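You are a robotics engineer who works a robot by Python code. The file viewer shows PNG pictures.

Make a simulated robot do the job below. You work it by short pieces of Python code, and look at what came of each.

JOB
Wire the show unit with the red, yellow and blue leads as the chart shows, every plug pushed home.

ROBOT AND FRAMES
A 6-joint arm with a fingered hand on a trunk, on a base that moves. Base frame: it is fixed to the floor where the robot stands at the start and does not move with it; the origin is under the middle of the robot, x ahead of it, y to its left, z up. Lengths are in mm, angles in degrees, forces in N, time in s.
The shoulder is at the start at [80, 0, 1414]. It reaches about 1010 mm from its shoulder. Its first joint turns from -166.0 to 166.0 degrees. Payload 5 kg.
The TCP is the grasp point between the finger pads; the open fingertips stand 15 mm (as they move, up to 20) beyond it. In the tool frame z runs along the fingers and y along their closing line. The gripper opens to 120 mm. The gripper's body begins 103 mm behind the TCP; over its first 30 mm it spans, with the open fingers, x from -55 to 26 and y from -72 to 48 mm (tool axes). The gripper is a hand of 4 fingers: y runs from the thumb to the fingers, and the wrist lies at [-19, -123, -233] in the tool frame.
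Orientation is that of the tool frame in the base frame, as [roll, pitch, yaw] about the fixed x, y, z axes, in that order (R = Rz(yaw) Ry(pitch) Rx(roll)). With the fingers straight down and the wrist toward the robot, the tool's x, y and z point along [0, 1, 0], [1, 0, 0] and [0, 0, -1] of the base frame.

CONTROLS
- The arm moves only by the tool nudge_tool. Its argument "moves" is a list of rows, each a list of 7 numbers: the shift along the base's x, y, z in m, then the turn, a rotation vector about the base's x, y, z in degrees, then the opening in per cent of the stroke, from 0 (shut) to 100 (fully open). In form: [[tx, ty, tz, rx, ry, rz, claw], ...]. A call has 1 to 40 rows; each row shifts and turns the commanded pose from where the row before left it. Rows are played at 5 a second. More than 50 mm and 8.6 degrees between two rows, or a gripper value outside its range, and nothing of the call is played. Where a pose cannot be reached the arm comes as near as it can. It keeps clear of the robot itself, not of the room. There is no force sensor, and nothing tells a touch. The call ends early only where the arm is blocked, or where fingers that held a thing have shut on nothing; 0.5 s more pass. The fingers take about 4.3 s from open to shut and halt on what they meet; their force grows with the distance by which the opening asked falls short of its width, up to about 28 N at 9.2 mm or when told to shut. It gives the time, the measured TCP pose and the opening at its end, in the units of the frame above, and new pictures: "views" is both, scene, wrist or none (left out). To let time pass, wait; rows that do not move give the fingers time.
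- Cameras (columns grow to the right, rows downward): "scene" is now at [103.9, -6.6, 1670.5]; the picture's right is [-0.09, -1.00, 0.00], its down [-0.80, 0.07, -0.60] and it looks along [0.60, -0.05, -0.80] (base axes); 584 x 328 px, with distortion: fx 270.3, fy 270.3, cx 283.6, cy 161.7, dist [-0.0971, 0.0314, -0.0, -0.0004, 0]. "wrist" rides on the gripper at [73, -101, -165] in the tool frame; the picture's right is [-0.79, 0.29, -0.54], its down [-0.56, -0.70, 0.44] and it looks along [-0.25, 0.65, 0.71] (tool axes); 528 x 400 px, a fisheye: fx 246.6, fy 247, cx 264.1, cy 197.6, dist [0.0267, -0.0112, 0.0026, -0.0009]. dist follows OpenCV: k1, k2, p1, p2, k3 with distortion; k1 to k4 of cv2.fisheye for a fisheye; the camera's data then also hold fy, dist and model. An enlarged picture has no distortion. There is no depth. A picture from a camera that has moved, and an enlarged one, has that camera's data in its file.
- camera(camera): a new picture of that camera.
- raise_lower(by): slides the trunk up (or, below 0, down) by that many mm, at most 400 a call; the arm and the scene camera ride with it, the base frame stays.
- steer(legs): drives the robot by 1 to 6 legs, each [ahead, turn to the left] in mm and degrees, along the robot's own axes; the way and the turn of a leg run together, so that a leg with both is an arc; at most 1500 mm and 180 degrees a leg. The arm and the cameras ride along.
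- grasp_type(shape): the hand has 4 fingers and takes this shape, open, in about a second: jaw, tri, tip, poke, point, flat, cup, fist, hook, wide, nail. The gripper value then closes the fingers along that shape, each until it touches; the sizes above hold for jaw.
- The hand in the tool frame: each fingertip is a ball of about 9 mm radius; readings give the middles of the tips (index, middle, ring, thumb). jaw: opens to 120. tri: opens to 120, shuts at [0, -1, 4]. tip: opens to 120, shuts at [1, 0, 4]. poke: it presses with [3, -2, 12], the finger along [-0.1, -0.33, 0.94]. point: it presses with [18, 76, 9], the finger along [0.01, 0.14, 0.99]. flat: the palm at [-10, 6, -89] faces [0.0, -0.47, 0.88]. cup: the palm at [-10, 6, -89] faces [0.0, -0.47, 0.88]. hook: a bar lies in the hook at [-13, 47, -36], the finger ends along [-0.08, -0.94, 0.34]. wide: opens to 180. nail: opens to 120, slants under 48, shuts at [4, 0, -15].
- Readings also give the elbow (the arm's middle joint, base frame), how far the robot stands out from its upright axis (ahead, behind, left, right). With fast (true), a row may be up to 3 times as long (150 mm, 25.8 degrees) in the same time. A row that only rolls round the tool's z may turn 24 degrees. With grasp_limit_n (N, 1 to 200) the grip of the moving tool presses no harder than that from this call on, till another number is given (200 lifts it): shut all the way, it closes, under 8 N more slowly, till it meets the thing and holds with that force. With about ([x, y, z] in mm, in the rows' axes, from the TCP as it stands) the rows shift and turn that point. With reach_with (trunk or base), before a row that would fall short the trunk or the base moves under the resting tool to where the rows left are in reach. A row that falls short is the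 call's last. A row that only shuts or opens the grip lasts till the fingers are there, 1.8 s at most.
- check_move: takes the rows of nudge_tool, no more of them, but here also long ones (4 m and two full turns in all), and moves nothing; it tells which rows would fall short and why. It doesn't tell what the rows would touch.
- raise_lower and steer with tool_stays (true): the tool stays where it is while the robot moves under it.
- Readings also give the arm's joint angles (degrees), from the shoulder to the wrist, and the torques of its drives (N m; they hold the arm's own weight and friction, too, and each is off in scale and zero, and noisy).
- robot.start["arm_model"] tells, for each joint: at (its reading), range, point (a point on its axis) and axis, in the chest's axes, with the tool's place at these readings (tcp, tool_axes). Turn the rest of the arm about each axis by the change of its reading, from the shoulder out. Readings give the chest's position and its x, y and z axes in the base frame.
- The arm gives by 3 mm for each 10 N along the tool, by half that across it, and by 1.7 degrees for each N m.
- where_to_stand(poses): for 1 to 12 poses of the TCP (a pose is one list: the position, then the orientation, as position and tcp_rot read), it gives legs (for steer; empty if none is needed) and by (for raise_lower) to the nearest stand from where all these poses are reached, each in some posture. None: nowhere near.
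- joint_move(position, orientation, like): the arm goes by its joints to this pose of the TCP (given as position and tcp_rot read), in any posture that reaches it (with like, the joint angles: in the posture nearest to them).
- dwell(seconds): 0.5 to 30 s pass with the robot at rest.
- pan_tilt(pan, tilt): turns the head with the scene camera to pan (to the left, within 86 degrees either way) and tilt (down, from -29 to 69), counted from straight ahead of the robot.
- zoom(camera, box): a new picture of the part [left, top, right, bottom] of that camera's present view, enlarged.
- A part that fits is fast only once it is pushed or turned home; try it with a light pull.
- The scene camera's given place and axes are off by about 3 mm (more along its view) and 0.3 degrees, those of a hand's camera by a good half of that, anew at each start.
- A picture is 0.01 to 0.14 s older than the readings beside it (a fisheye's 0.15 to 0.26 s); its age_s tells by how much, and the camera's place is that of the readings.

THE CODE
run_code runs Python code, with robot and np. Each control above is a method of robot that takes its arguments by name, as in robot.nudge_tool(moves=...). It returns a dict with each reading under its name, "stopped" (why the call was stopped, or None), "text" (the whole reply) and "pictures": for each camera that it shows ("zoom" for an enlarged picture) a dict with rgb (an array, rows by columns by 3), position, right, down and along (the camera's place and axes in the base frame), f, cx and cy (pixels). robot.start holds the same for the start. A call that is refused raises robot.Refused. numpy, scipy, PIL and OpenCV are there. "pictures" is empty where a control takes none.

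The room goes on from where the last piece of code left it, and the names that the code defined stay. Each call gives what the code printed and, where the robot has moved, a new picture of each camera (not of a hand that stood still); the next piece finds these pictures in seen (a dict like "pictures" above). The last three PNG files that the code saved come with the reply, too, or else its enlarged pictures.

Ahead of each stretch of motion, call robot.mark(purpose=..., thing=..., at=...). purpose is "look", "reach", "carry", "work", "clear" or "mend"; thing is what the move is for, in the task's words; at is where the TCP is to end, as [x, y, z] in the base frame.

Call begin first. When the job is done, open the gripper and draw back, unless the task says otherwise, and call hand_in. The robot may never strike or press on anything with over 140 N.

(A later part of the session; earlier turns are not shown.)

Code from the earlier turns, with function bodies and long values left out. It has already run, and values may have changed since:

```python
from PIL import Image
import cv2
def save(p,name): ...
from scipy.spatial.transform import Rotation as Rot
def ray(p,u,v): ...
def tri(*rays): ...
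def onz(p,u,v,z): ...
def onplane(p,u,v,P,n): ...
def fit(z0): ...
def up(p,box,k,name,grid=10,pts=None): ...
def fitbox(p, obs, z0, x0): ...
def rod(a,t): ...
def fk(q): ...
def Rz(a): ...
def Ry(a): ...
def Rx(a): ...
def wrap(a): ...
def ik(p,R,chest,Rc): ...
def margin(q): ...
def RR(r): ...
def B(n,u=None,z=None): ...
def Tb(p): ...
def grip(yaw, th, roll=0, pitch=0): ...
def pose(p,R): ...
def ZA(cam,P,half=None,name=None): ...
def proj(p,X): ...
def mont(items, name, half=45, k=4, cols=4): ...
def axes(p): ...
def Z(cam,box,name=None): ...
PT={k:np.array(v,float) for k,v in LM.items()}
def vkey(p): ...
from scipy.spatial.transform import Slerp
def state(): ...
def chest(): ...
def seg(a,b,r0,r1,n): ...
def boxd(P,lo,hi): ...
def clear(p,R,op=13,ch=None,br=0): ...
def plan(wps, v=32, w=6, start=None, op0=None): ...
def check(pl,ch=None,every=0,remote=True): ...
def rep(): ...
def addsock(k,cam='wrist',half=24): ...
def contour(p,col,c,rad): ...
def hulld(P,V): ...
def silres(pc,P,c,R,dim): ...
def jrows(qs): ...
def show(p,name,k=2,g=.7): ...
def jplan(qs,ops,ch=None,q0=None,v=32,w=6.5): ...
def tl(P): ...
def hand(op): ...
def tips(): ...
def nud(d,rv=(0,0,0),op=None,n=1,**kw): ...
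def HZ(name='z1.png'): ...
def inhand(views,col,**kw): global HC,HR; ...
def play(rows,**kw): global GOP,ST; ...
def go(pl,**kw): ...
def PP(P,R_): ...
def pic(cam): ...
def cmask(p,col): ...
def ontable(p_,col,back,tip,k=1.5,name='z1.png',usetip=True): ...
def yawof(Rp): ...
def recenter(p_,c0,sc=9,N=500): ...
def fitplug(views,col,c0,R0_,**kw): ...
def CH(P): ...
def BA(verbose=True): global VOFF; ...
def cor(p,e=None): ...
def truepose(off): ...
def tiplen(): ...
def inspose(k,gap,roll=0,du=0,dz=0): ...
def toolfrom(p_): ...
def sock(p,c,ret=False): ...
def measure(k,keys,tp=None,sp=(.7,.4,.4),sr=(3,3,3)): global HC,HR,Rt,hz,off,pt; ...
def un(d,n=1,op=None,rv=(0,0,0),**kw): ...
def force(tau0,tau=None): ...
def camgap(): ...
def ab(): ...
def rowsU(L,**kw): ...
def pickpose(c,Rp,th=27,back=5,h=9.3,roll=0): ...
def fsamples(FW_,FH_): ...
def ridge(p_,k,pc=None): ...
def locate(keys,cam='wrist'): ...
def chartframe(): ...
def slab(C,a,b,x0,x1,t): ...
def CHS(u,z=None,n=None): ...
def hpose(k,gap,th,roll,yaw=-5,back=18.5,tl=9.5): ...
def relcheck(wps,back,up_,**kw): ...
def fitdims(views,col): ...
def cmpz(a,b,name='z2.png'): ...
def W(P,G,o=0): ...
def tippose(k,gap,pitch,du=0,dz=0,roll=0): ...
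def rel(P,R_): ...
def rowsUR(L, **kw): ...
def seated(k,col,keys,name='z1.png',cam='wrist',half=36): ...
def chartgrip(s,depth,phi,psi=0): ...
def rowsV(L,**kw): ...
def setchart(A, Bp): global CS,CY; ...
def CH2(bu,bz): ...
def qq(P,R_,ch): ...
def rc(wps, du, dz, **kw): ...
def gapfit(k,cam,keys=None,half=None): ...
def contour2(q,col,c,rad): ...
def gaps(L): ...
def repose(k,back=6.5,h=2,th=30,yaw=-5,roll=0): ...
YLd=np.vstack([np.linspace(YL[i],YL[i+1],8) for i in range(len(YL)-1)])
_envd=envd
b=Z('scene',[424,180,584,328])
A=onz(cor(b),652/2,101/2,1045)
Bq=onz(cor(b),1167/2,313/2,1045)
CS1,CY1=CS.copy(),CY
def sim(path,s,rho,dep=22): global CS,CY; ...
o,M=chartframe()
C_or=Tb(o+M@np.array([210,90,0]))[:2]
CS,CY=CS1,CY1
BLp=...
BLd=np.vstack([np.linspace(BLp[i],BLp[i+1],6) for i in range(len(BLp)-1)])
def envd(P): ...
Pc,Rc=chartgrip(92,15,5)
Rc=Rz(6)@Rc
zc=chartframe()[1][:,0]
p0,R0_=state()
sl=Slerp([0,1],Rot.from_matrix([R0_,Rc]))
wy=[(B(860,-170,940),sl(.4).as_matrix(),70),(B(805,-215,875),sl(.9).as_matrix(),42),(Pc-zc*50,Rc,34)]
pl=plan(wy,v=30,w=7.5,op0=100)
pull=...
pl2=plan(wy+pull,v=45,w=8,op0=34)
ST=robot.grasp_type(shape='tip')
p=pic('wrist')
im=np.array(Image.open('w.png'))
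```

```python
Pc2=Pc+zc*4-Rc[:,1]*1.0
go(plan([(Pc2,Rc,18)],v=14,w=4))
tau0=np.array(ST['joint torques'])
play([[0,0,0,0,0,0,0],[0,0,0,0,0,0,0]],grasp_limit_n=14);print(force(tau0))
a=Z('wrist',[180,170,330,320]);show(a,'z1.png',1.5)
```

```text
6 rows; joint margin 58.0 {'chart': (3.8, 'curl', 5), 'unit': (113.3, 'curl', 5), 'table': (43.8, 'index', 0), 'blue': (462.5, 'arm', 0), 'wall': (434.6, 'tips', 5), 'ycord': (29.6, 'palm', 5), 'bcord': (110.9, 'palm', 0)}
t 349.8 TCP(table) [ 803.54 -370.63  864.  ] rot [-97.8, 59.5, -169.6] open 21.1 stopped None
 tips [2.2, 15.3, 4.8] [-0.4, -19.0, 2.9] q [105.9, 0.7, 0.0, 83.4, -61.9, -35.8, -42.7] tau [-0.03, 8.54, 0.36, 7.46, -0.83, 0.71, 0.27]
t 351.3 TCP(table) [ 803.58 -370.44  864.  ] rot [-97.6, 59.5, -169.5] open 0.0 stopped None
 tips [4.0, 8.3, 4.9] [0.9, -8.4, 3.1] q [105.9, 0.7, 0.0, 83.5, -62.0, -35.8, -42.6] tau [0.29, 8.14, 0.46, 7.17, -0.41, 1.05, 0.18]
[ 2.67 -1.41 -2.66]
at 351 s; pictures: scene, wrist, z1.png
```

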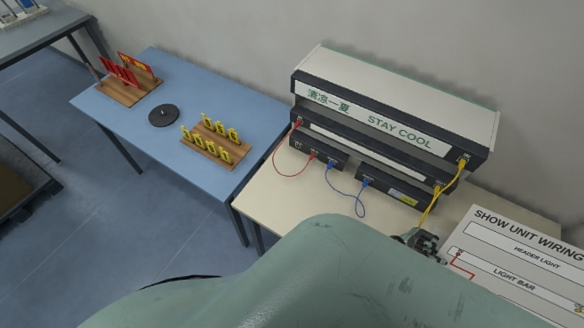

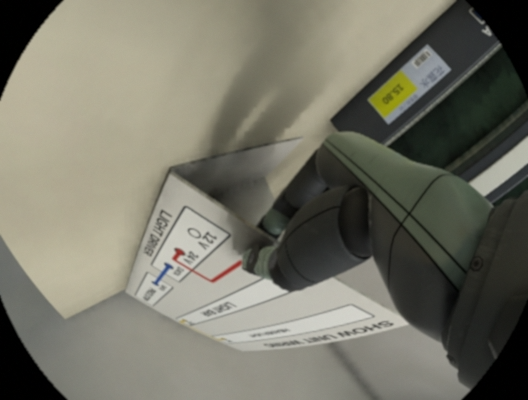

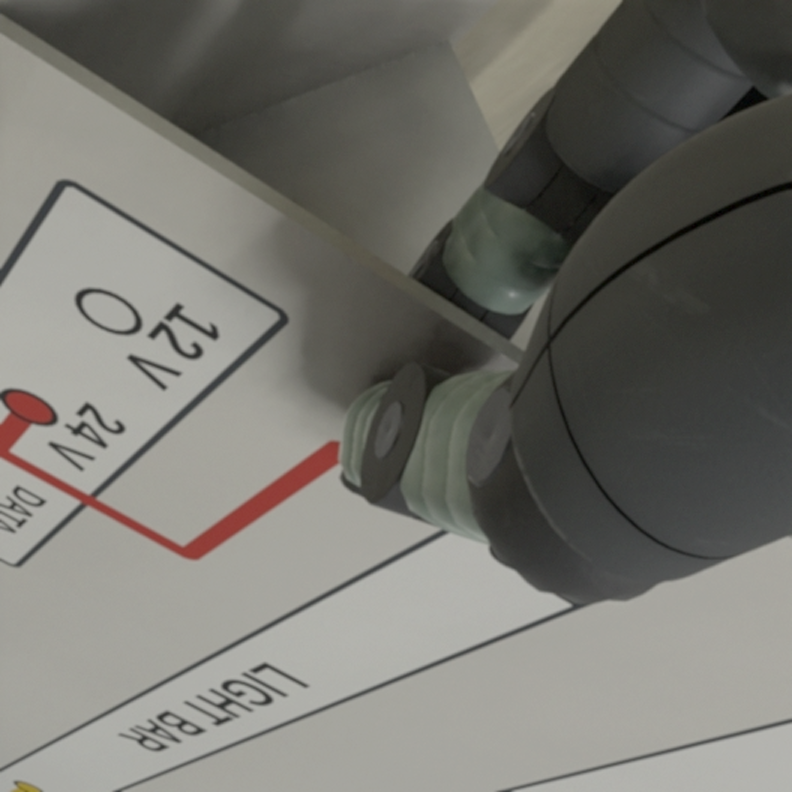

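```python
Pg,Rg=state()
robot.mark(purpose='carry',thing='chart, back to its place',at=(Pg+B(-45,350,0)).tolist())
go(plan([(Pg+B(-60,3,.5),Rz(6)@Rg,0),(Pg+B(-112,6,.5),Rz(11)@Rg,0),(Pg+B(-124,22,.5),Rz(11)@Rg,0)],v=13,w=4));print(force(tau0))
b=Z('scene',[380,180,584,328]);show(b,'s.png',2)
p=pic('wrist');show(p,'w.png',2)
```

```text
13 rows; joint margin 43.5 {'chart': (-10.9, 'index', 2), 'unit': (119.1, 'curl', 0), 'table': (44.6, 'index', 0), 'blue': (483.9, 'arm', 0), 'wall': (435.5, 'tips', 0), 'ycord': (33.2, 'palm', 0), 'bcord': (156.4, 'palm', 0)}
t 354.2 TCP(table) [ 679.35 -350.77  863.2 ] rot [-97.7, 59.7, -158.8] open 1.4 stopped None
 tips [3.1, 8.5, 5.4] [-1.3, -7.7, 2.0] q [118.8, -19.9, 0.0, 102.3, -34.8, -16.3, -75.3] tau [-0.52, 2.24, 0.54, 7.59, -0.16, 1.35, 0.23]
[-7.65 13.76  5.1 ]
at 354 s; pictures: scene, wrist, s.png, w.png
```

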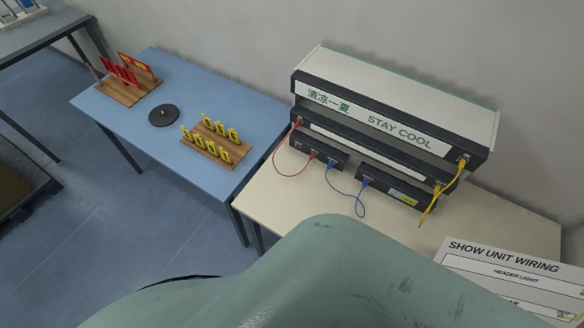

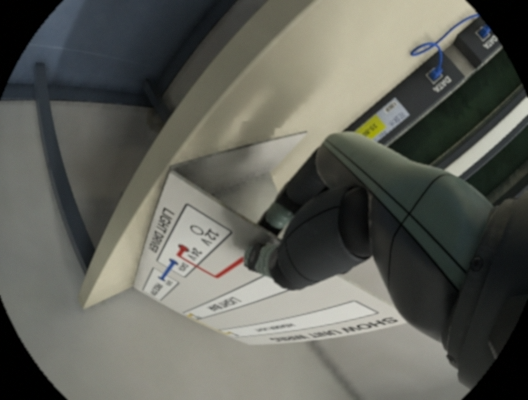

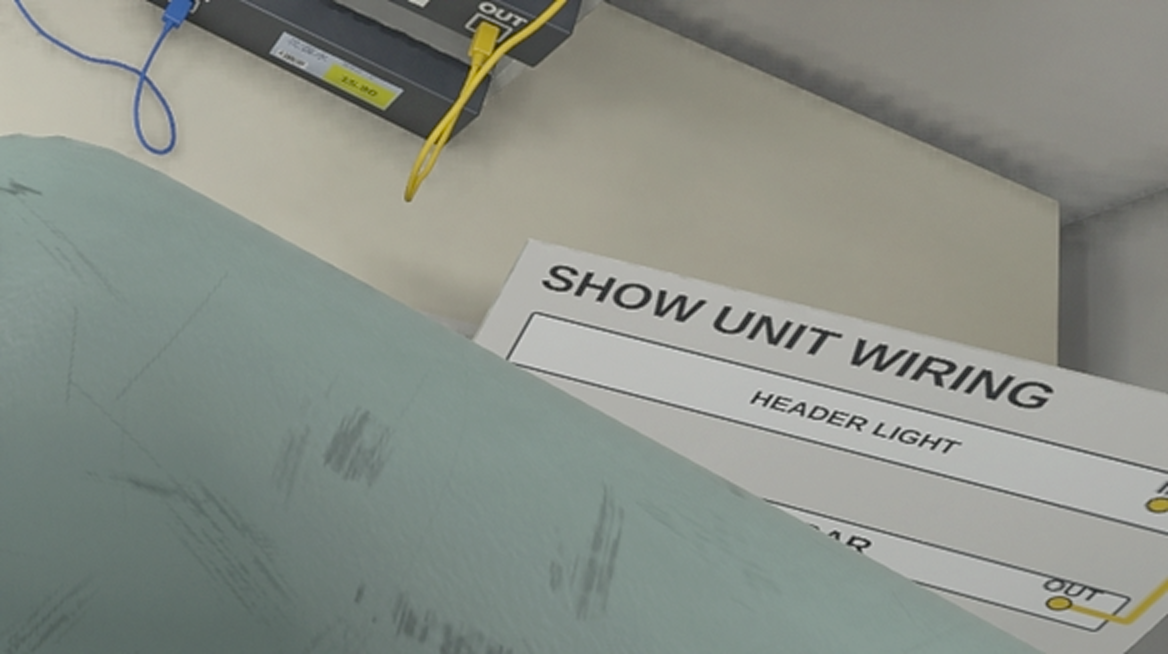

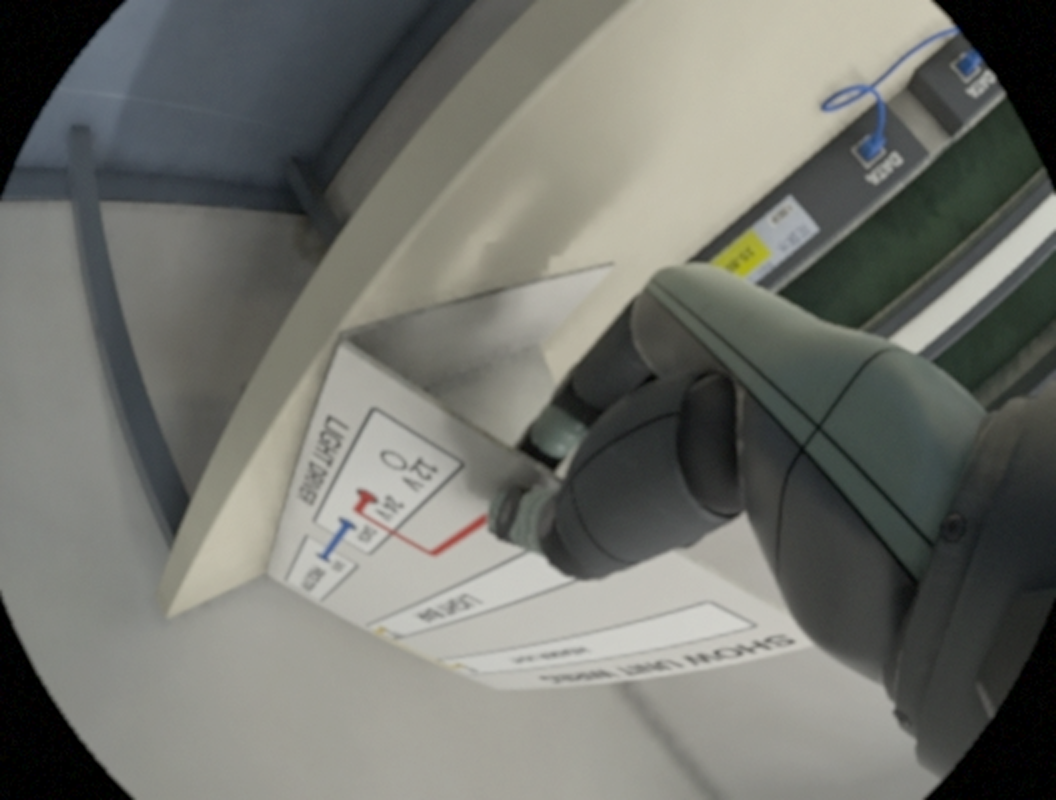

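```python
A=onz(cor(b),529/2,239/2,1045);Bq=onz(cor(b),1167/2,390/2,1045);print(Tb(A),Tb(Bq));setchart(A,Bq)
if Tb(A)[0]<790:
    go(plan([(Pg+B(-127,75,.5),Rz(8)@Rg,0),(Pg+B(-122,150,.5),Rz(3)@Rg,0)],v=13,w=4))
b=Z('scene',[340,150,584,328]);show(b,'s.png',2)
p=pic('wrist');show(p,'w.png',2)
```

```text
[ 774.59 -299.4  1045.  ] [ 870.35 -617.5  1045.  ]
CY 13.1 shift(table) [ -48.6 -312.7    0. ] foot corners [[631.0, -343.0], [752.0, -746.0], [932.0, -692.0], [811.0, -289.0]]
13 rows; joint margin 43.1 {'chart': (2.6, 'tips', 0), 'unit': (242.9, 'curl', 12), 'table': (44.0, 'index', 0), 'blue': (376.6, 'wrist', 12), 'wall': (454.4, 'tips', 0), 'ycord': (107.3, 'curl', 0), 'bcord': (137.7, 'curl', 12)}
t 357.3 TCP(table) [ 683.11 -219.27  865.4 ] rot [-97.8, 59.7, -166.4] open 1.4 stopped None
 tips [3.1, 8.5, 5.4] [0.6, -7.9, 3.4] q [80.3, -19.7, 0.0, 102.3, -69.8, -55.5, -28.0] tau [0.06, 3.05, 0.53, 7.69, -1.39, 0.15, -0.04]
at 357 s; pictures: scene, wrist, s.png, w.png
```

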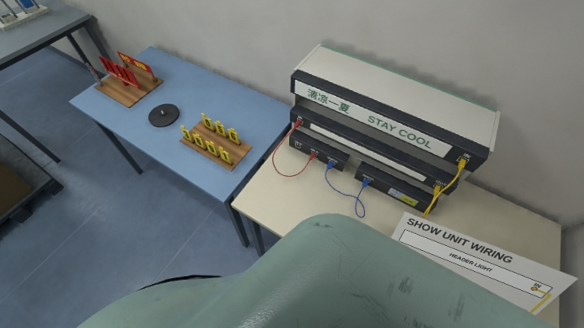

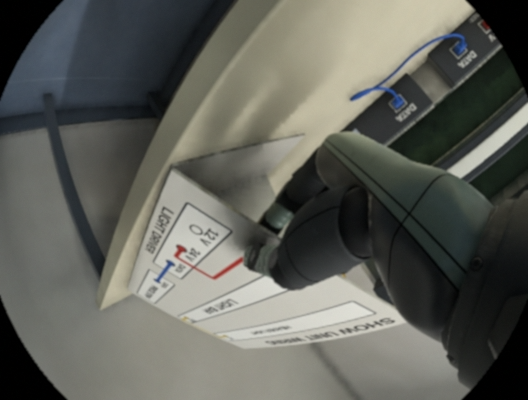

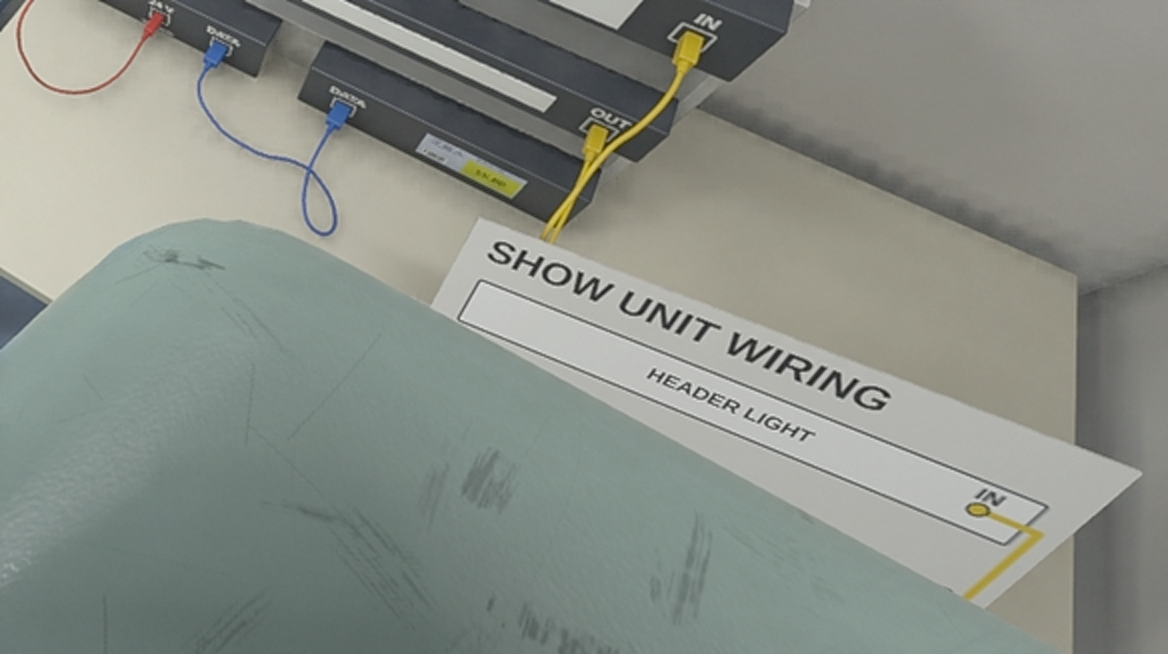

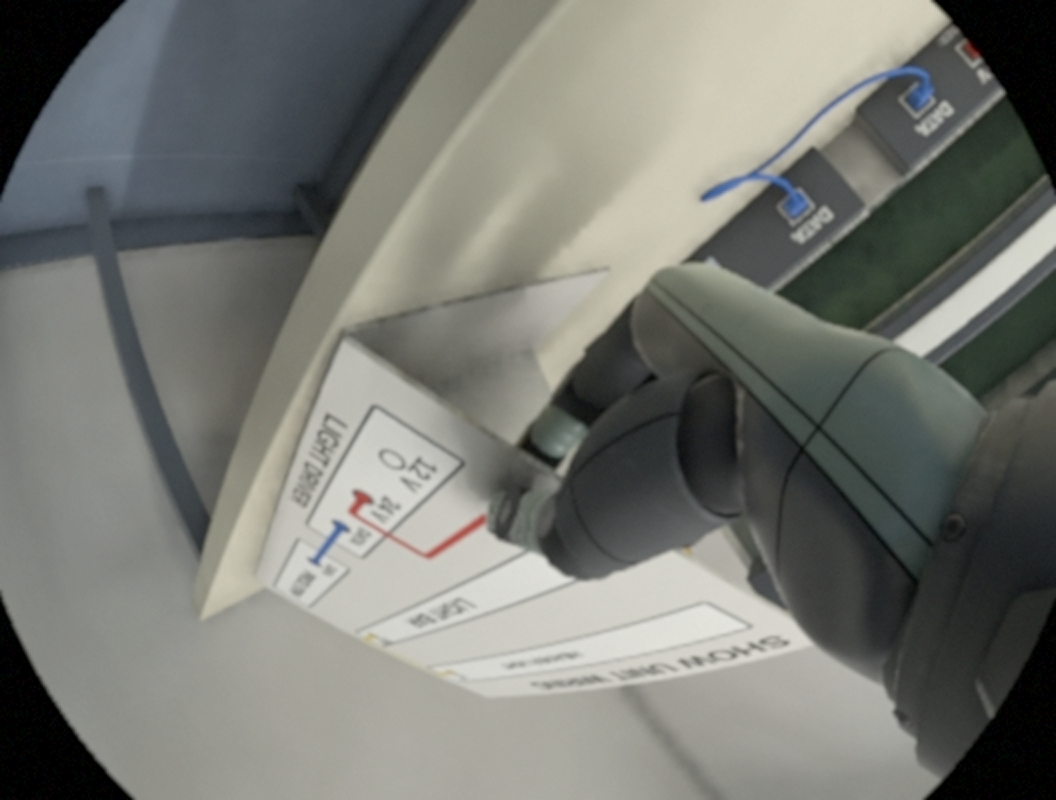

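```python
A=onz(cor(b),479/2,217/2,1045);Bq=onz(cor(b),1142/2,472/2,1045);print(Tb(A),Tb(Bq));setchart(A,Bq)
go(plan([(Pg+B(-116,205,.5),Rz(-2)@Rg,0),(Pg+B(-90,270,.5),Rz(-9)@Rg,0)],v=13,w=4))
b=Z('scene',[340,150,584,328]);show(b,'s.png',2)
p=pic('wrist');show(p,'w.png',2)
```

```text
[ 785.11 -185.72 1045.  ] [ 833.77 -602.34 1045.  ]
CY 3.0 shift(table) [ -76.4 -196.2    0. ] foot corners [[636.0, -203.0], [685.0, -621.0], [871.0, -600.0], [823.0, -181.0]]
13 rows; joint margin 27.5 {'chart': (2.0, 'tips', 0), 'unit': (195.9, 'curl', 12), 'table': (45.0, 'index', 5), 'blue': (234.0, 'wrist', 12), 'wall': (587.4, 'tips', 0), 'ycord': (137.2, 'curl', 0), 'bcord': (98.0, 'index', 12)}
t 360.2 TCP(table) [714.62 -98.57 865.7 ] rot [-97.1, 59.3, -178.0] open 1.0 stopped None
 tips [4.2, 6.6, 5.3] [1.0, -9.4, 3.1] q [59.0, -2.4, 0.0, 86.9, -69.3, -87.6, -18.0] tau [-0.59, 6.73, 0.45, 5.53, -1.05, -0.04, 0.31]
at 360 s; pictures: scene, wrist, s.png, w.png
```

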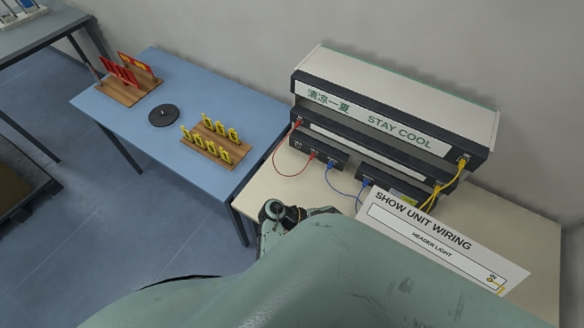

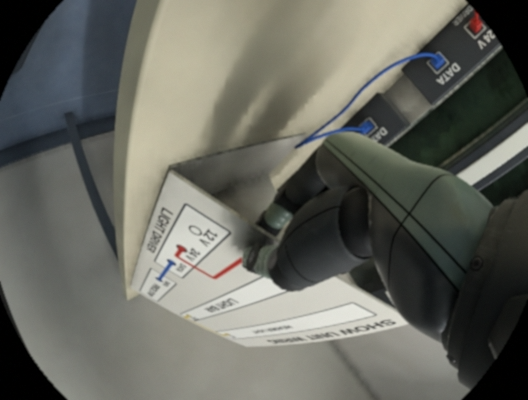

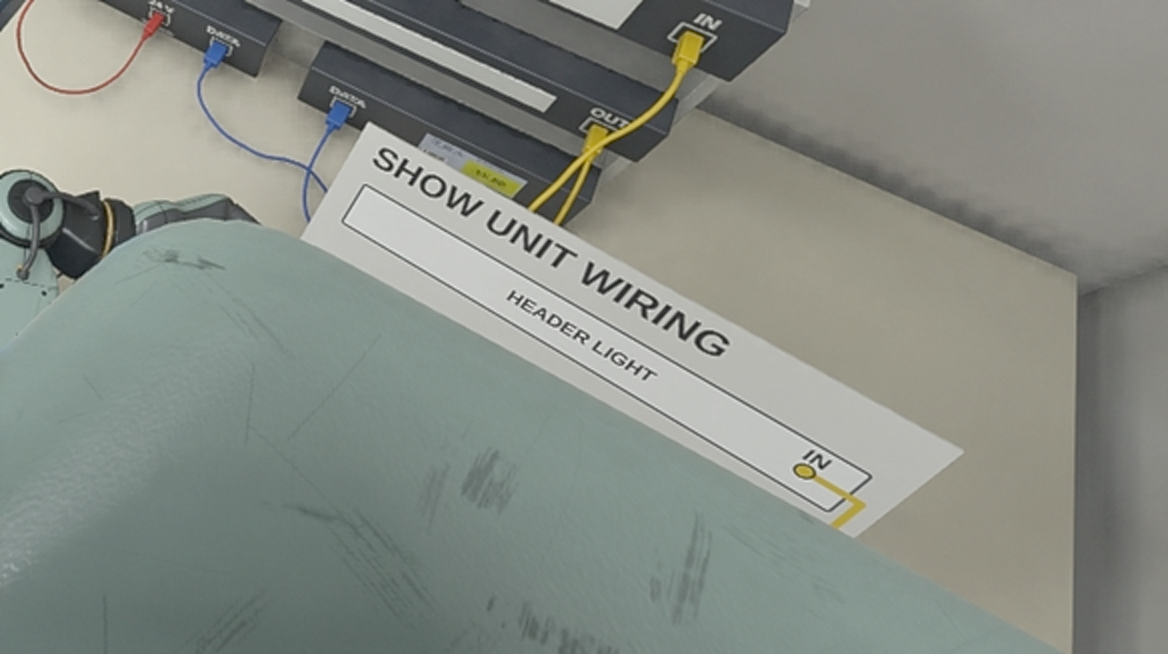

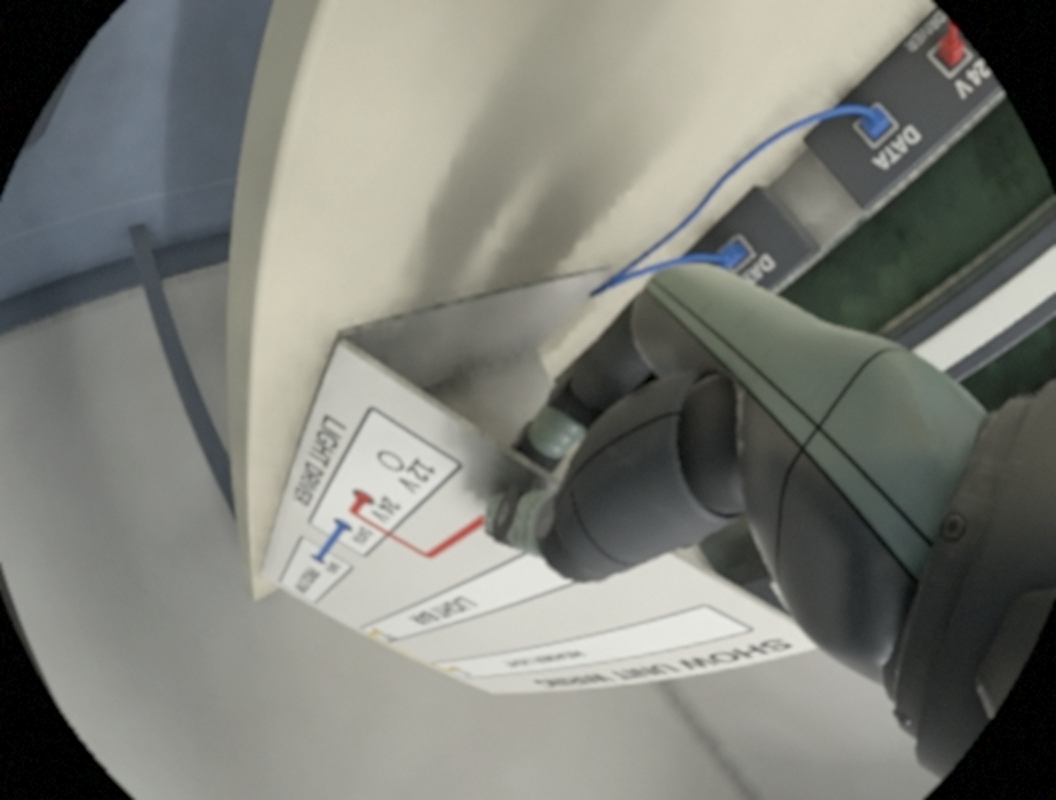

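```python
A=onz(cor(b),366/2,121/2,1045);Bq=onz(cor(b),963/2,451/2,1045);print(Tb(A),Tb(Bq));setchart(A,Bq)
go(plan([(Pg+B(-66,325,.5),Rz(-11)@Rg,0),(Pg+B(-44,352,.5),Rz(-10)@Rg,0)],v=11,w=4))
b=Z('scene',[320,150,564,328]);show(b,'s.png',2)
p=pic('wrist');show(p,'w.png',2)
```

```text
[ 819.19  -83.8  1045.  ] [ 788.13 -503.78 1045.  ]
CY -7.8 shift(table) [-82.4 -83.6   0. ] foot corners [[669.0, -73.0], [638.0, -493.0], [826.0, -506.0], [857.0, -87.0]]
11 rows; joint margin 21.5 {'chart': (-0.8, 'tips', 3), 'unit': (149.8, 'curl', 10), 'table': (45.0, 'index', 5), 'blue': (157.6, 'wrist', 10), 'wall': (711.1, 'tips', 0), 'ycord': (203.0, 'tips', 0), 'bcord': (98.6, 'index', 0)}
t 362.7 TCP(table) [757.4 -20.5 864.2] rot [-98.2, 59.6, 179.8] open 2.4 stopped None
 tips [3.3, 6.3, 4.4] [0.1, -8.6, 2.7] q [53.2, 10.1, 0.0, 71.8, -68.3, -93.0, -12.7] tau [-0.5, 10.03, 0.46, 6.09, -0.71, 0.73, 0.38]
at 363 s; pictures: scene, wrist, s.png, w.png
```

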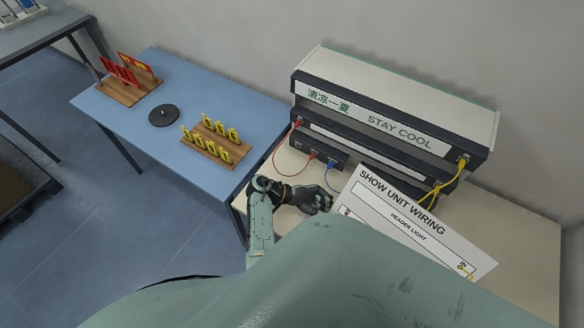

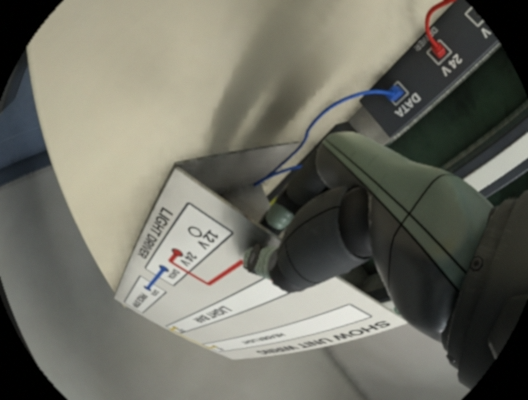

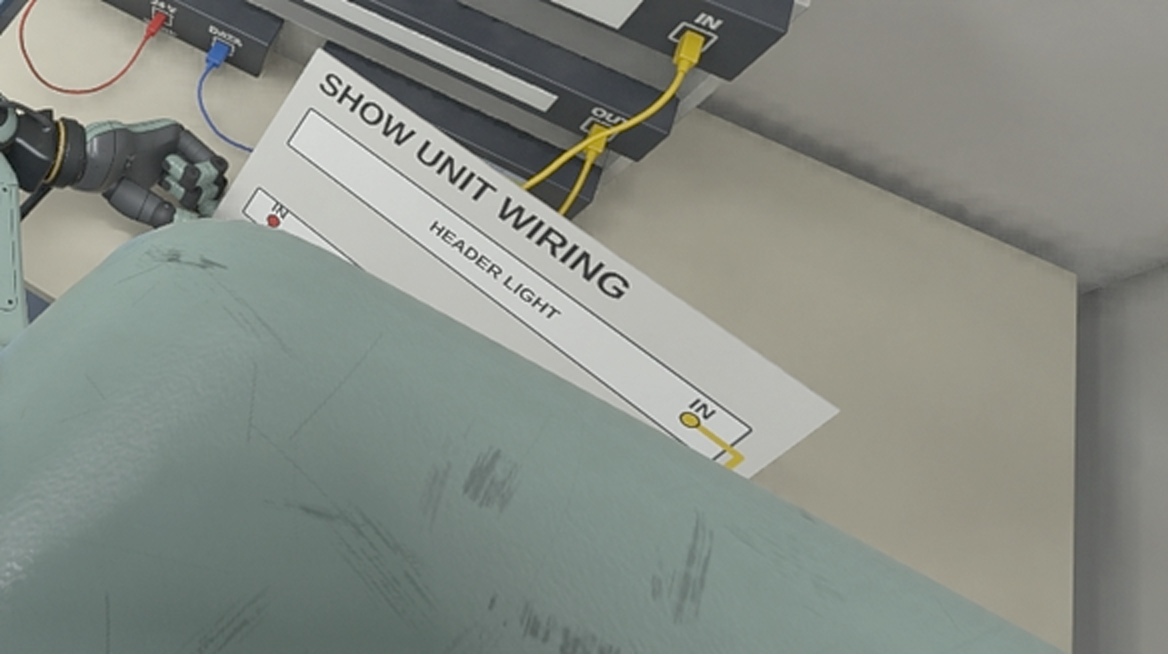

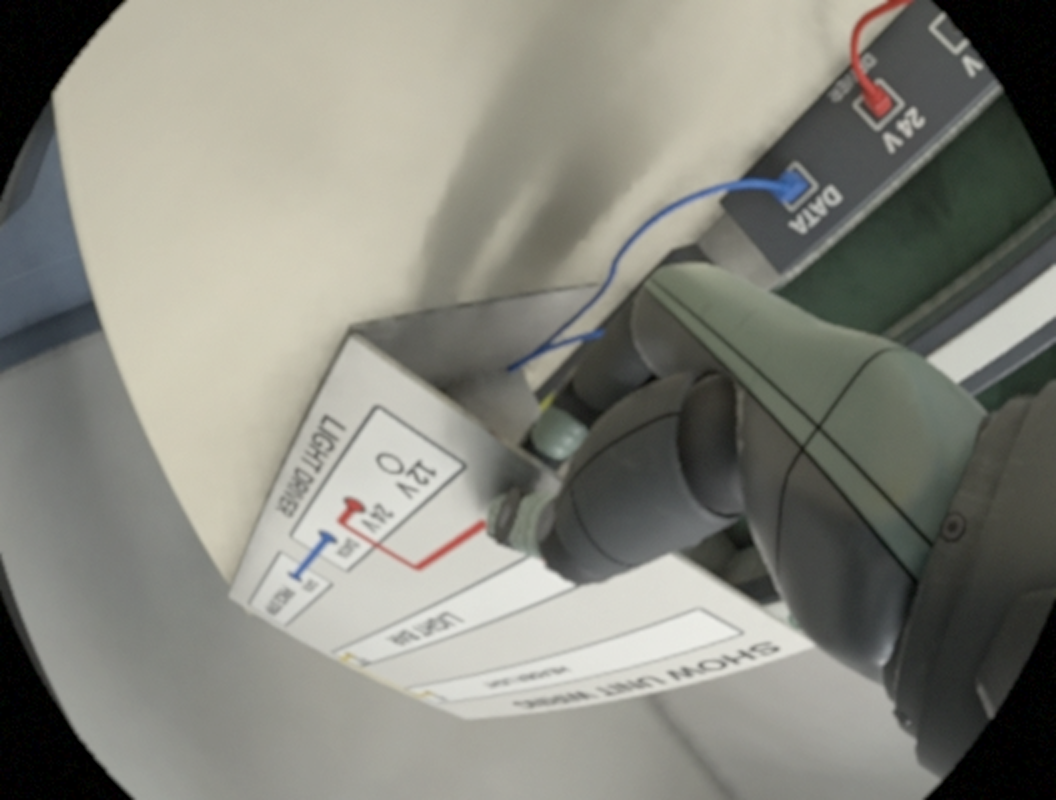

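```python
A=onz(cor(b),320/2,47/2,1045);Bq=onz(cor(b),839/2,410/2,1045);print(Tb(A),Tb(Bq));setchart(A,Bq)
p0,R0_=state();o,M=chartframe();zc=M[:,0];Nf=M@np.array([0,-.866,.5])
Pf,Rf=chartgrip(75,370,15);Rf=Rz(10)@Rf
KN2=np.array([0,55,-33.])
Pp=Pf-Rf@KN2
wy=[(p0-zc*38+Nf*2,R0_,22),(p0-zc*45+Nf*55+[0,0,-10],Slerp([0,1],Rot.from_matrix([R0_,Rf]))(.3).as_matrix(),22),(Pp-zc*330+Nf*28,Rf,22),(Pp+Nf*18,Rf,22)]
pl=plan(wy,v=26,w=5,op0=22);check(pl,every=3)
pl2=plan(wy+[(Pp+B(95,5,0),Rz(10)@Rf,22)],v=30,w=5,op0=22);print(robot.check_move(moves=pl2['rows'].tolist())['text'])
```

```text
[ 865.46  -23.63 1045.  ] [ 772.66 -431.9  1045.  ]
CY -16.4 shift(table) [-65.9  -9.9   0. ] foot corners [[719.0, 10.0], [626.0, -401.0], [809.0, -443.0], [902.0, -32.0]]
0 [760.  -9. 864.] [ 52.  11.  70. -68. -94. -12.] (8.0, 'tips') (149.8, 'curl')
3 [732.  31. 879.] [  47.   12.   74.  -66. -101.  -12.] (20.7, 'tips') (176.7, 'curl')
6 [690.  -5. 882.] [  48.    4.   87.  -63. -104.  -13.] (25.3, 'index') (213.7, 'curl')
9 [666. -84. 882.] [ 57.  -5.  99. -62. -98. -17.] (24.3, 'index') (234.6, 'curl')
12 [ 651. -156.  882.] [ 67. -12. 105. -61. -89. -22.] (22.7, 'index') (248.2, 'curl')
15 [ 637. -230.  881.] [ 80. -17. 109. -60. -77. -28.] (20.6, 'index') (261.9, 'curl')
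18 [ 622. -306.  880.] [ 98. -19. 110. -56. -61. -37.] (17.9, 'index') (275.9, 'curl')
21 [ 608. -377.  878.] [114. -18. 109. -48. -48. -49.] (15.1, 'index') (288.6, 'curl')
22 [ 606. -386.  877.] [116. -17. 109. -47. -47. -51.] (14.7, 'index') (290.5, 'curl')
23 rows; joint margin 11.0 {'chart': (8.0, 'tips', 0), 'unit': (146.6, 'curl', 1), 'table': (45.2, 'index', 0), 'blue': (126.9, 'wrist', 2), 'wall': (418.2, 'tips', 22), 'ycord': (105.0, 'curl', 18), 'bcord': (97.7, 'index', 1)}
every row is in reach
fingertips at the last pose, as now bent (base frame): [[674.0, -264.0, 870.0], [673.0, -196.0, 903.0], [681.0, -193.0, 925.0], [662.0, -266.0, 881.0]]
every row is in reach
fingertips at the last pose, as now bent (base frame): [[782.0, -241.0, 861.0], [769.0, -174.0, 894.0], [777.0, -170.0, 916.0], [770.0, -245.0, 872.0]]
at 363 s; pictures: scene, wrist
```

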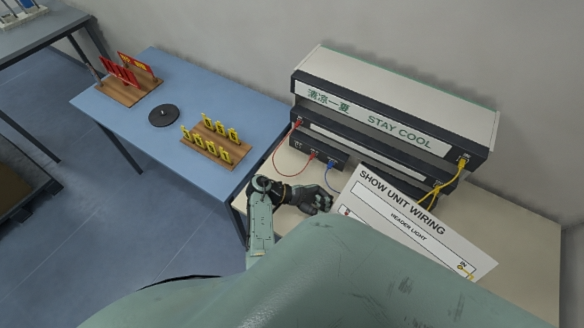

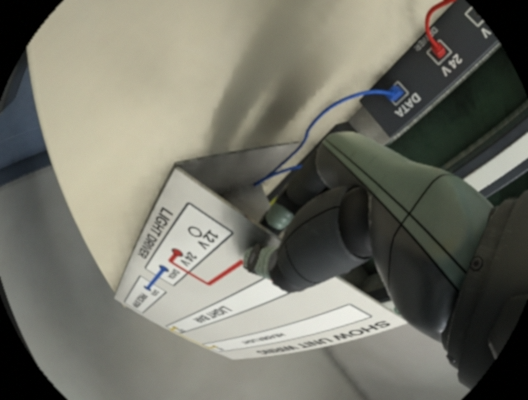

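```python
robot.mark(purpose='clear',thing='chart, left edge',at=wy[0][0].tolist())
play([[0,0,0,0,0,0,22]])
robot.mark(purpose='reach',thing='chart, right end',at=Pp.tolist())
go(plan(wy,v=26,w=5))
b=Z('scene',[320,150,564,328]);show(b,'s.png',2)
```

```text
t 364.4 TCP(table) [759.13 -21.04 862.3 ] rot [-98.2, 59.5, -180.0] open 29.5 stopped None
 tips [0.6, 22.4, 5.1] [-0.1, -23.9, 2.8] q [53.3, 10.1, 0.0, 71.9, -68.2, -92.8, -12.7] tau [0.29, 10.47, 0.63, 6.27, -1.45, -0.34, 0.18]
23 rows; joint margin 11.0 {'chart': (10.4, 'tips', 0), 'unit': (145.8, 'curl', 1), 'table': (43.4, 'index', 0), 'blue': (127.1, 'wrist', 2), 'wall': (418.2, 'tips', 22), 'ycord': (105.0, 'curl', 18), 'bcord': (96.5, 'index', 1)}
t 369.4 TCP(table) [ 604.52 -384.1   878.3 ] rot [-114.1, 56.7, 160.1] open 29.5 stopped None
 tips [0.6, 22.4, 5.1] [-0.1, -23.9, 2.8] q [115.8, -17.7, 0.0, 109.3, -47.1, -47.4, -51.0] tau [-0.23, 3.03, 0.44, 7.6, -0.89, 1.08, 0.28]
at 369 s; pictures: scene, wrist, s.png
```

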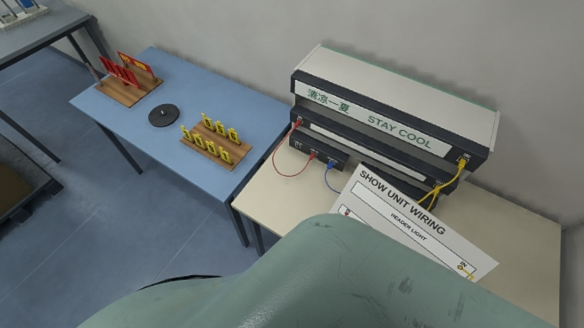

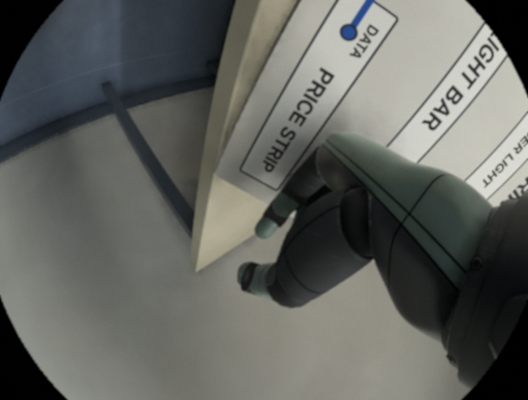

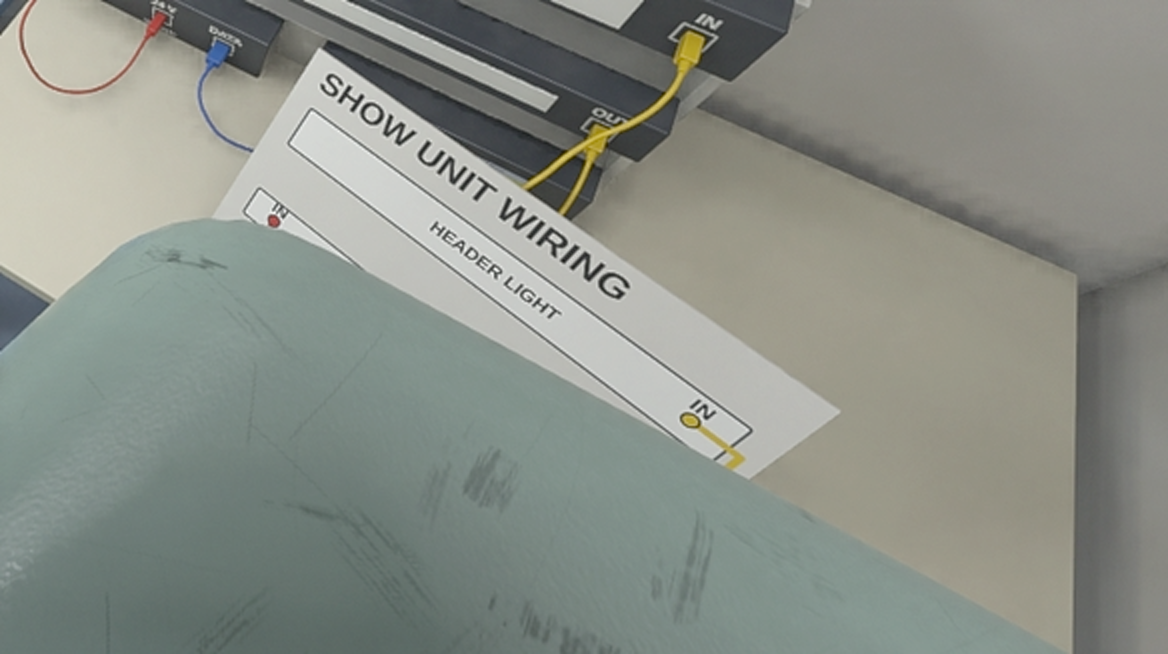

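```python
p0,R0_=state()
robot.mark(purpose='carry',thing='chart, back to its place',at=(p0+B(112,-8,0)).tolist())
go(plan([(p0+B(17,-2,0),R0_,22),(p0+B(78,-7,0),Rz(8)@R0_,22)],v=10,w=3))
b=Z('scene',[320,150,564,328]);show(b,'s.png',2)
```

```text
11 rows; joint margin 38.1 {'chart': (-22.1, 'palm', 10), 'unit': (223.5, 'curl', 10), 'table': (68.3, 'index', 0), 'blue': (503.6, 'arm', 6), 'wall': (412.5, 'tips', 10), 'ycord': (71.3, 'palm', 10), 'bcord': (226.0, 'palm', 10)}
t 371.9 TCP(table) [ 684.01 -392.32  878.8 ] rot [-114.3, 56.8, 167.6] open 29.4 stopped None
 tips [0.6, 22.4, 5.1] [-0.1, -23.9, 2.8] q [114.8, -10.5, 0.0, 103.3, -41.3, -43.3, -58.8] tau [0.13, 5.78, 0.41, 8.02, -0.64, 1.37, 0.28]
at 372 s; pictures: scene, wrist, s.png
```

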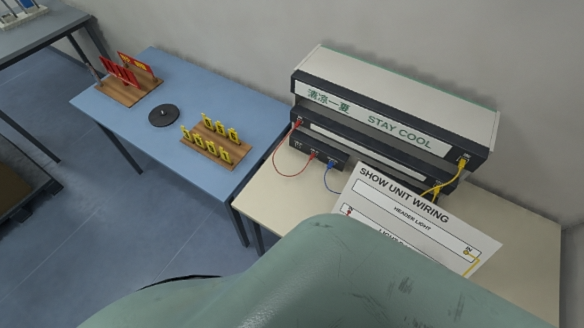

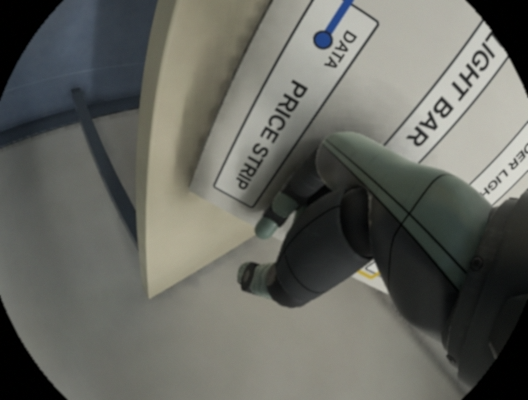

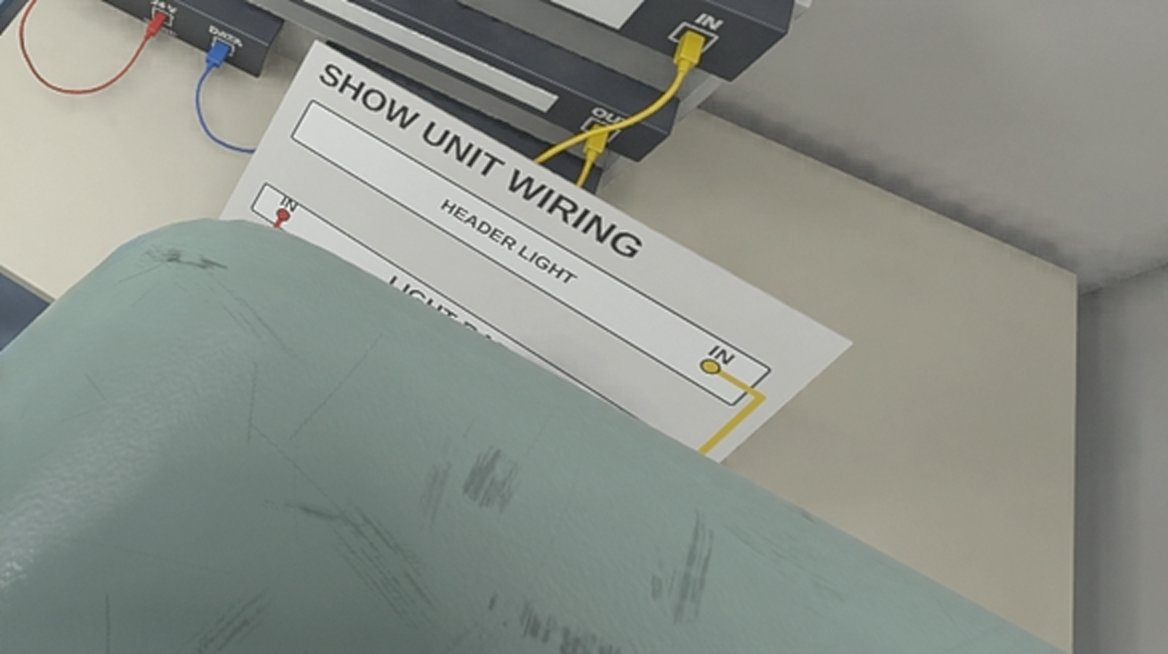

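```python
A=onz(cor(b),317/2,40/2,1045);Bq=onz(cor(b),853/2,343/2,1045);print(Tb(A),Tb(Bq));setchart(A,Bq)
p0,R0_=state()
go(plan([(p0+B(34,1,0),Rz(4)@R0_,22)],v=9,w=3))
b=Z('scene',[320,130,564,308]);show(b,'s.png',2)
gaps([('OUT','scene'),('hIN','scene'),('dD','scene')])
```

```text
[ 871.01  -18.5  1045.  ] [ 826.66 -434.77 1045.  ]
CY -9.7 shift(table) [-37.2 -15.8   0. ] foot corners [[722.0, -3.0], [677.0, -421.0], [864.0, -441.0], [908.0, -22.0]]
7 rows; joint margin 44.0 {'chart': (-16.6, 'curl', 5), 'unit': (192.8, 'curl', 6), 'table': (68.9, 'index', 0), 'blue': (501.7, 'arm', 6), 'wall': (411.4, 'tips', 0), 'ycord': (50.8, 'palm', 6), 'bcord': (211.1, 'palm', 6)}
t 373.6 TCP(table) [ 718.03 -390.79  877.9 ] rot [-114.1, 56.8, 172.1] open 29.4 stopped None
 tips [0.6, 22.4, 5.1] [-0.1, -23.9, 2.8] q [114.3, -7.8, 0.0, 100.7, -38.0, -41.2, -63.1] tau [0.32, 6.5, 0.35, 7.88, -0.45, 1.73, 0.14]
OUT scene gap -3.38 +- 0.35 uz [-0.16  0.07] rpy [-7.4 -1.2  1.2] grow 0.1
hIN scene gap -0.08 +- 0.28 uz [-0.05  0.02] rpy [-0.1 -1.5 -0. ] grow -0.01
dD scene gap -0.73 +- 0.27 uz [0.92 0.16] rpy [ 8.7 -0.7 -0.7] grow -0.13
at 374 s; pictures: scene, wrist, s.png, z1.png
```

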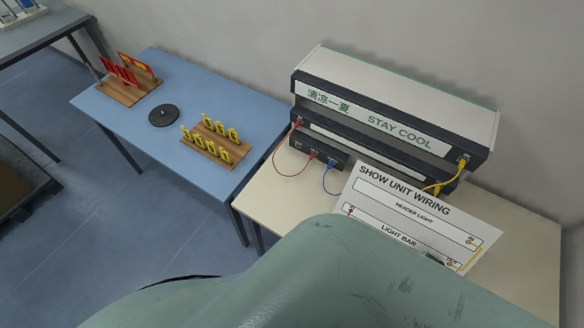

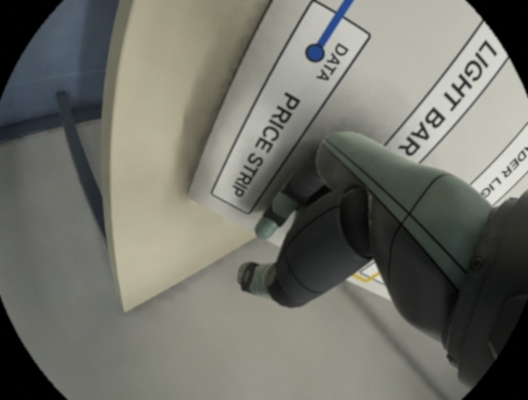

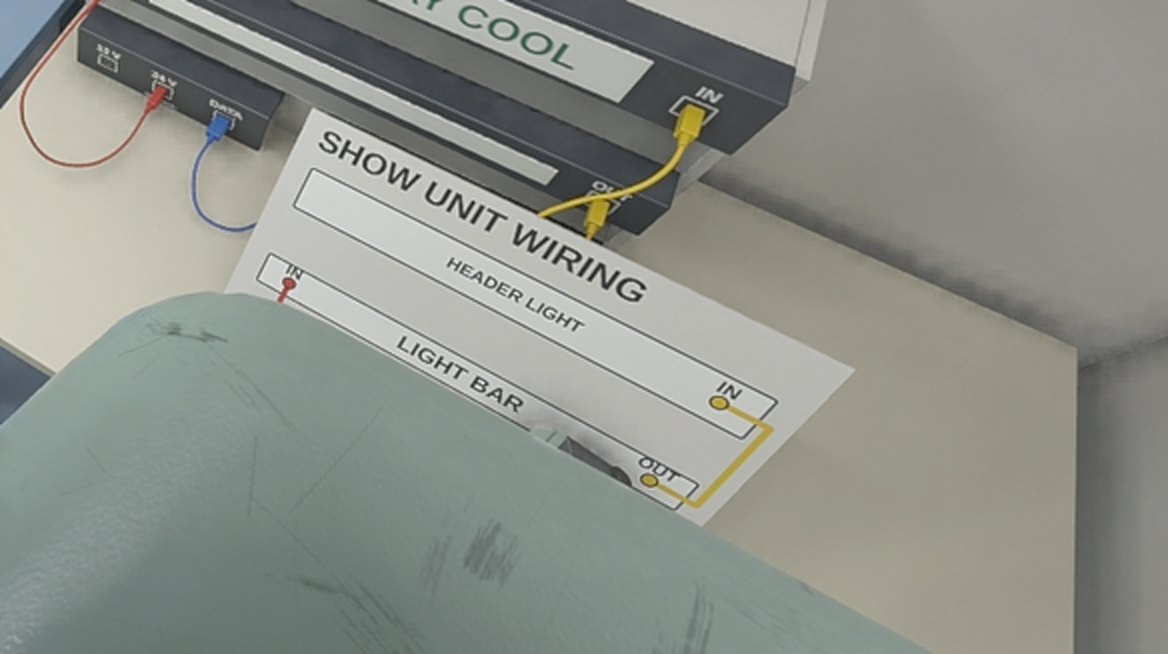

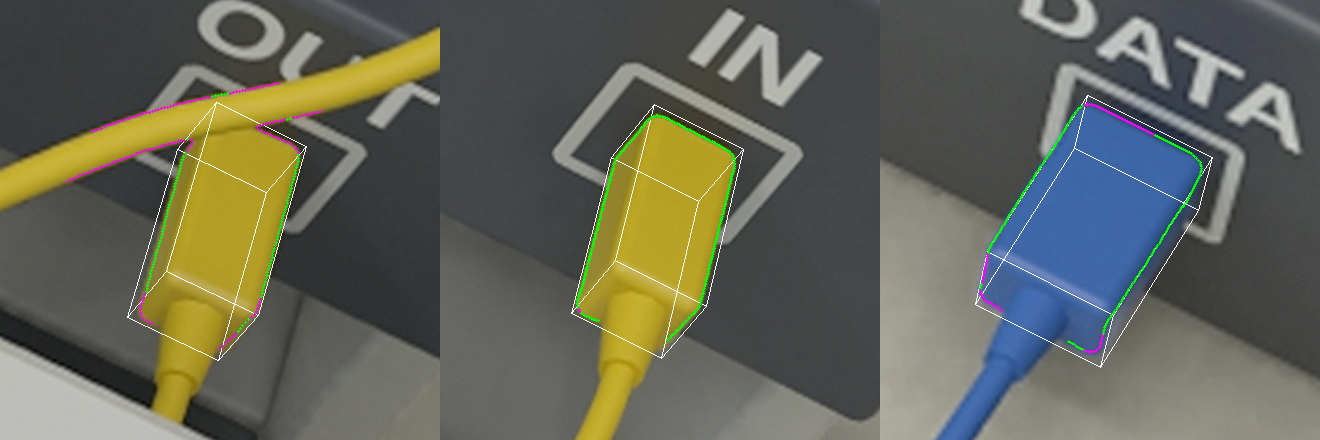

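```python
A=onz(cor(b),314/2,108/2,1045);Bq=onz(cor(b),855/2,371/2,1045);print(Tb(A),Tb(Bq));setchart(A,Bq)
print('corner shifts',(Tb(A)-Tb(PT['cTL'])).round(),(Tb(Bq)-Tb(PT['cTR'])).round())
p=pic('wrist');print('front right foot',Tb(onz(cor(p),188,196,784)).round(),'was',Tb(PT['cBR']).round())
```

```text
[ 874.86  -13.84 1045.  ] [ 862.79 -432.34 1045.  ]
CY -5.3 shift(table) [-17.5 -16.9   0. ] foot corners [[725.0, -10.0], [712.0, -430.0], [900.0, -436.0], [913.0, -15.0]]
corner shifts [  2. -22.   0.] [-36. -21.   0.]
front right foot [ 720. -432.  784.] was [ 749. -421.  784.]
at 374 s; pictures: none, as the robot has not moved
```

```python
p0,R0_=state()
robot.mark(purpose='carry',thing='chart, back to its place',at=(p0+B(18,5,0)).tolist())
go(plan([(p0+B(18,5,0),Rz(2)@R0_,22)],v=8,w=3))
b=Z('scene',[320,130,564,308]);show(b,'s.png',2)
```

```text
5 rows; joint margin 46.6 {'chart': (-14.6, 'curl', 4), 'unit': (177.8, 'curl', 4), 'table': (67.9, 'index', 0), 'blue': (500.3, 'arm', 4), 'wall': (412.7, 'tips', 0), 'ycord': (40.9, 'palm', 4), 'bcord': (199.7, 'palm', 4)}
t 374.8 TCP(table) [ 734.85 -386.01  877.7 ] rot [-114.2, 56.8, 173.7] open 29.4 stopped None
 tips [0.6, 22.4, 5.1] [-0.1, -23.9, 2.8] q [113.2, -6.5, 0.0, 99.3, -37.4, -40.7, -63.8] tau [0.38, 6.84, 0.62, 7.97, -0.43, 1.72, 0.15]
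at 375 s; pictures: scene, wrist, s.png
```

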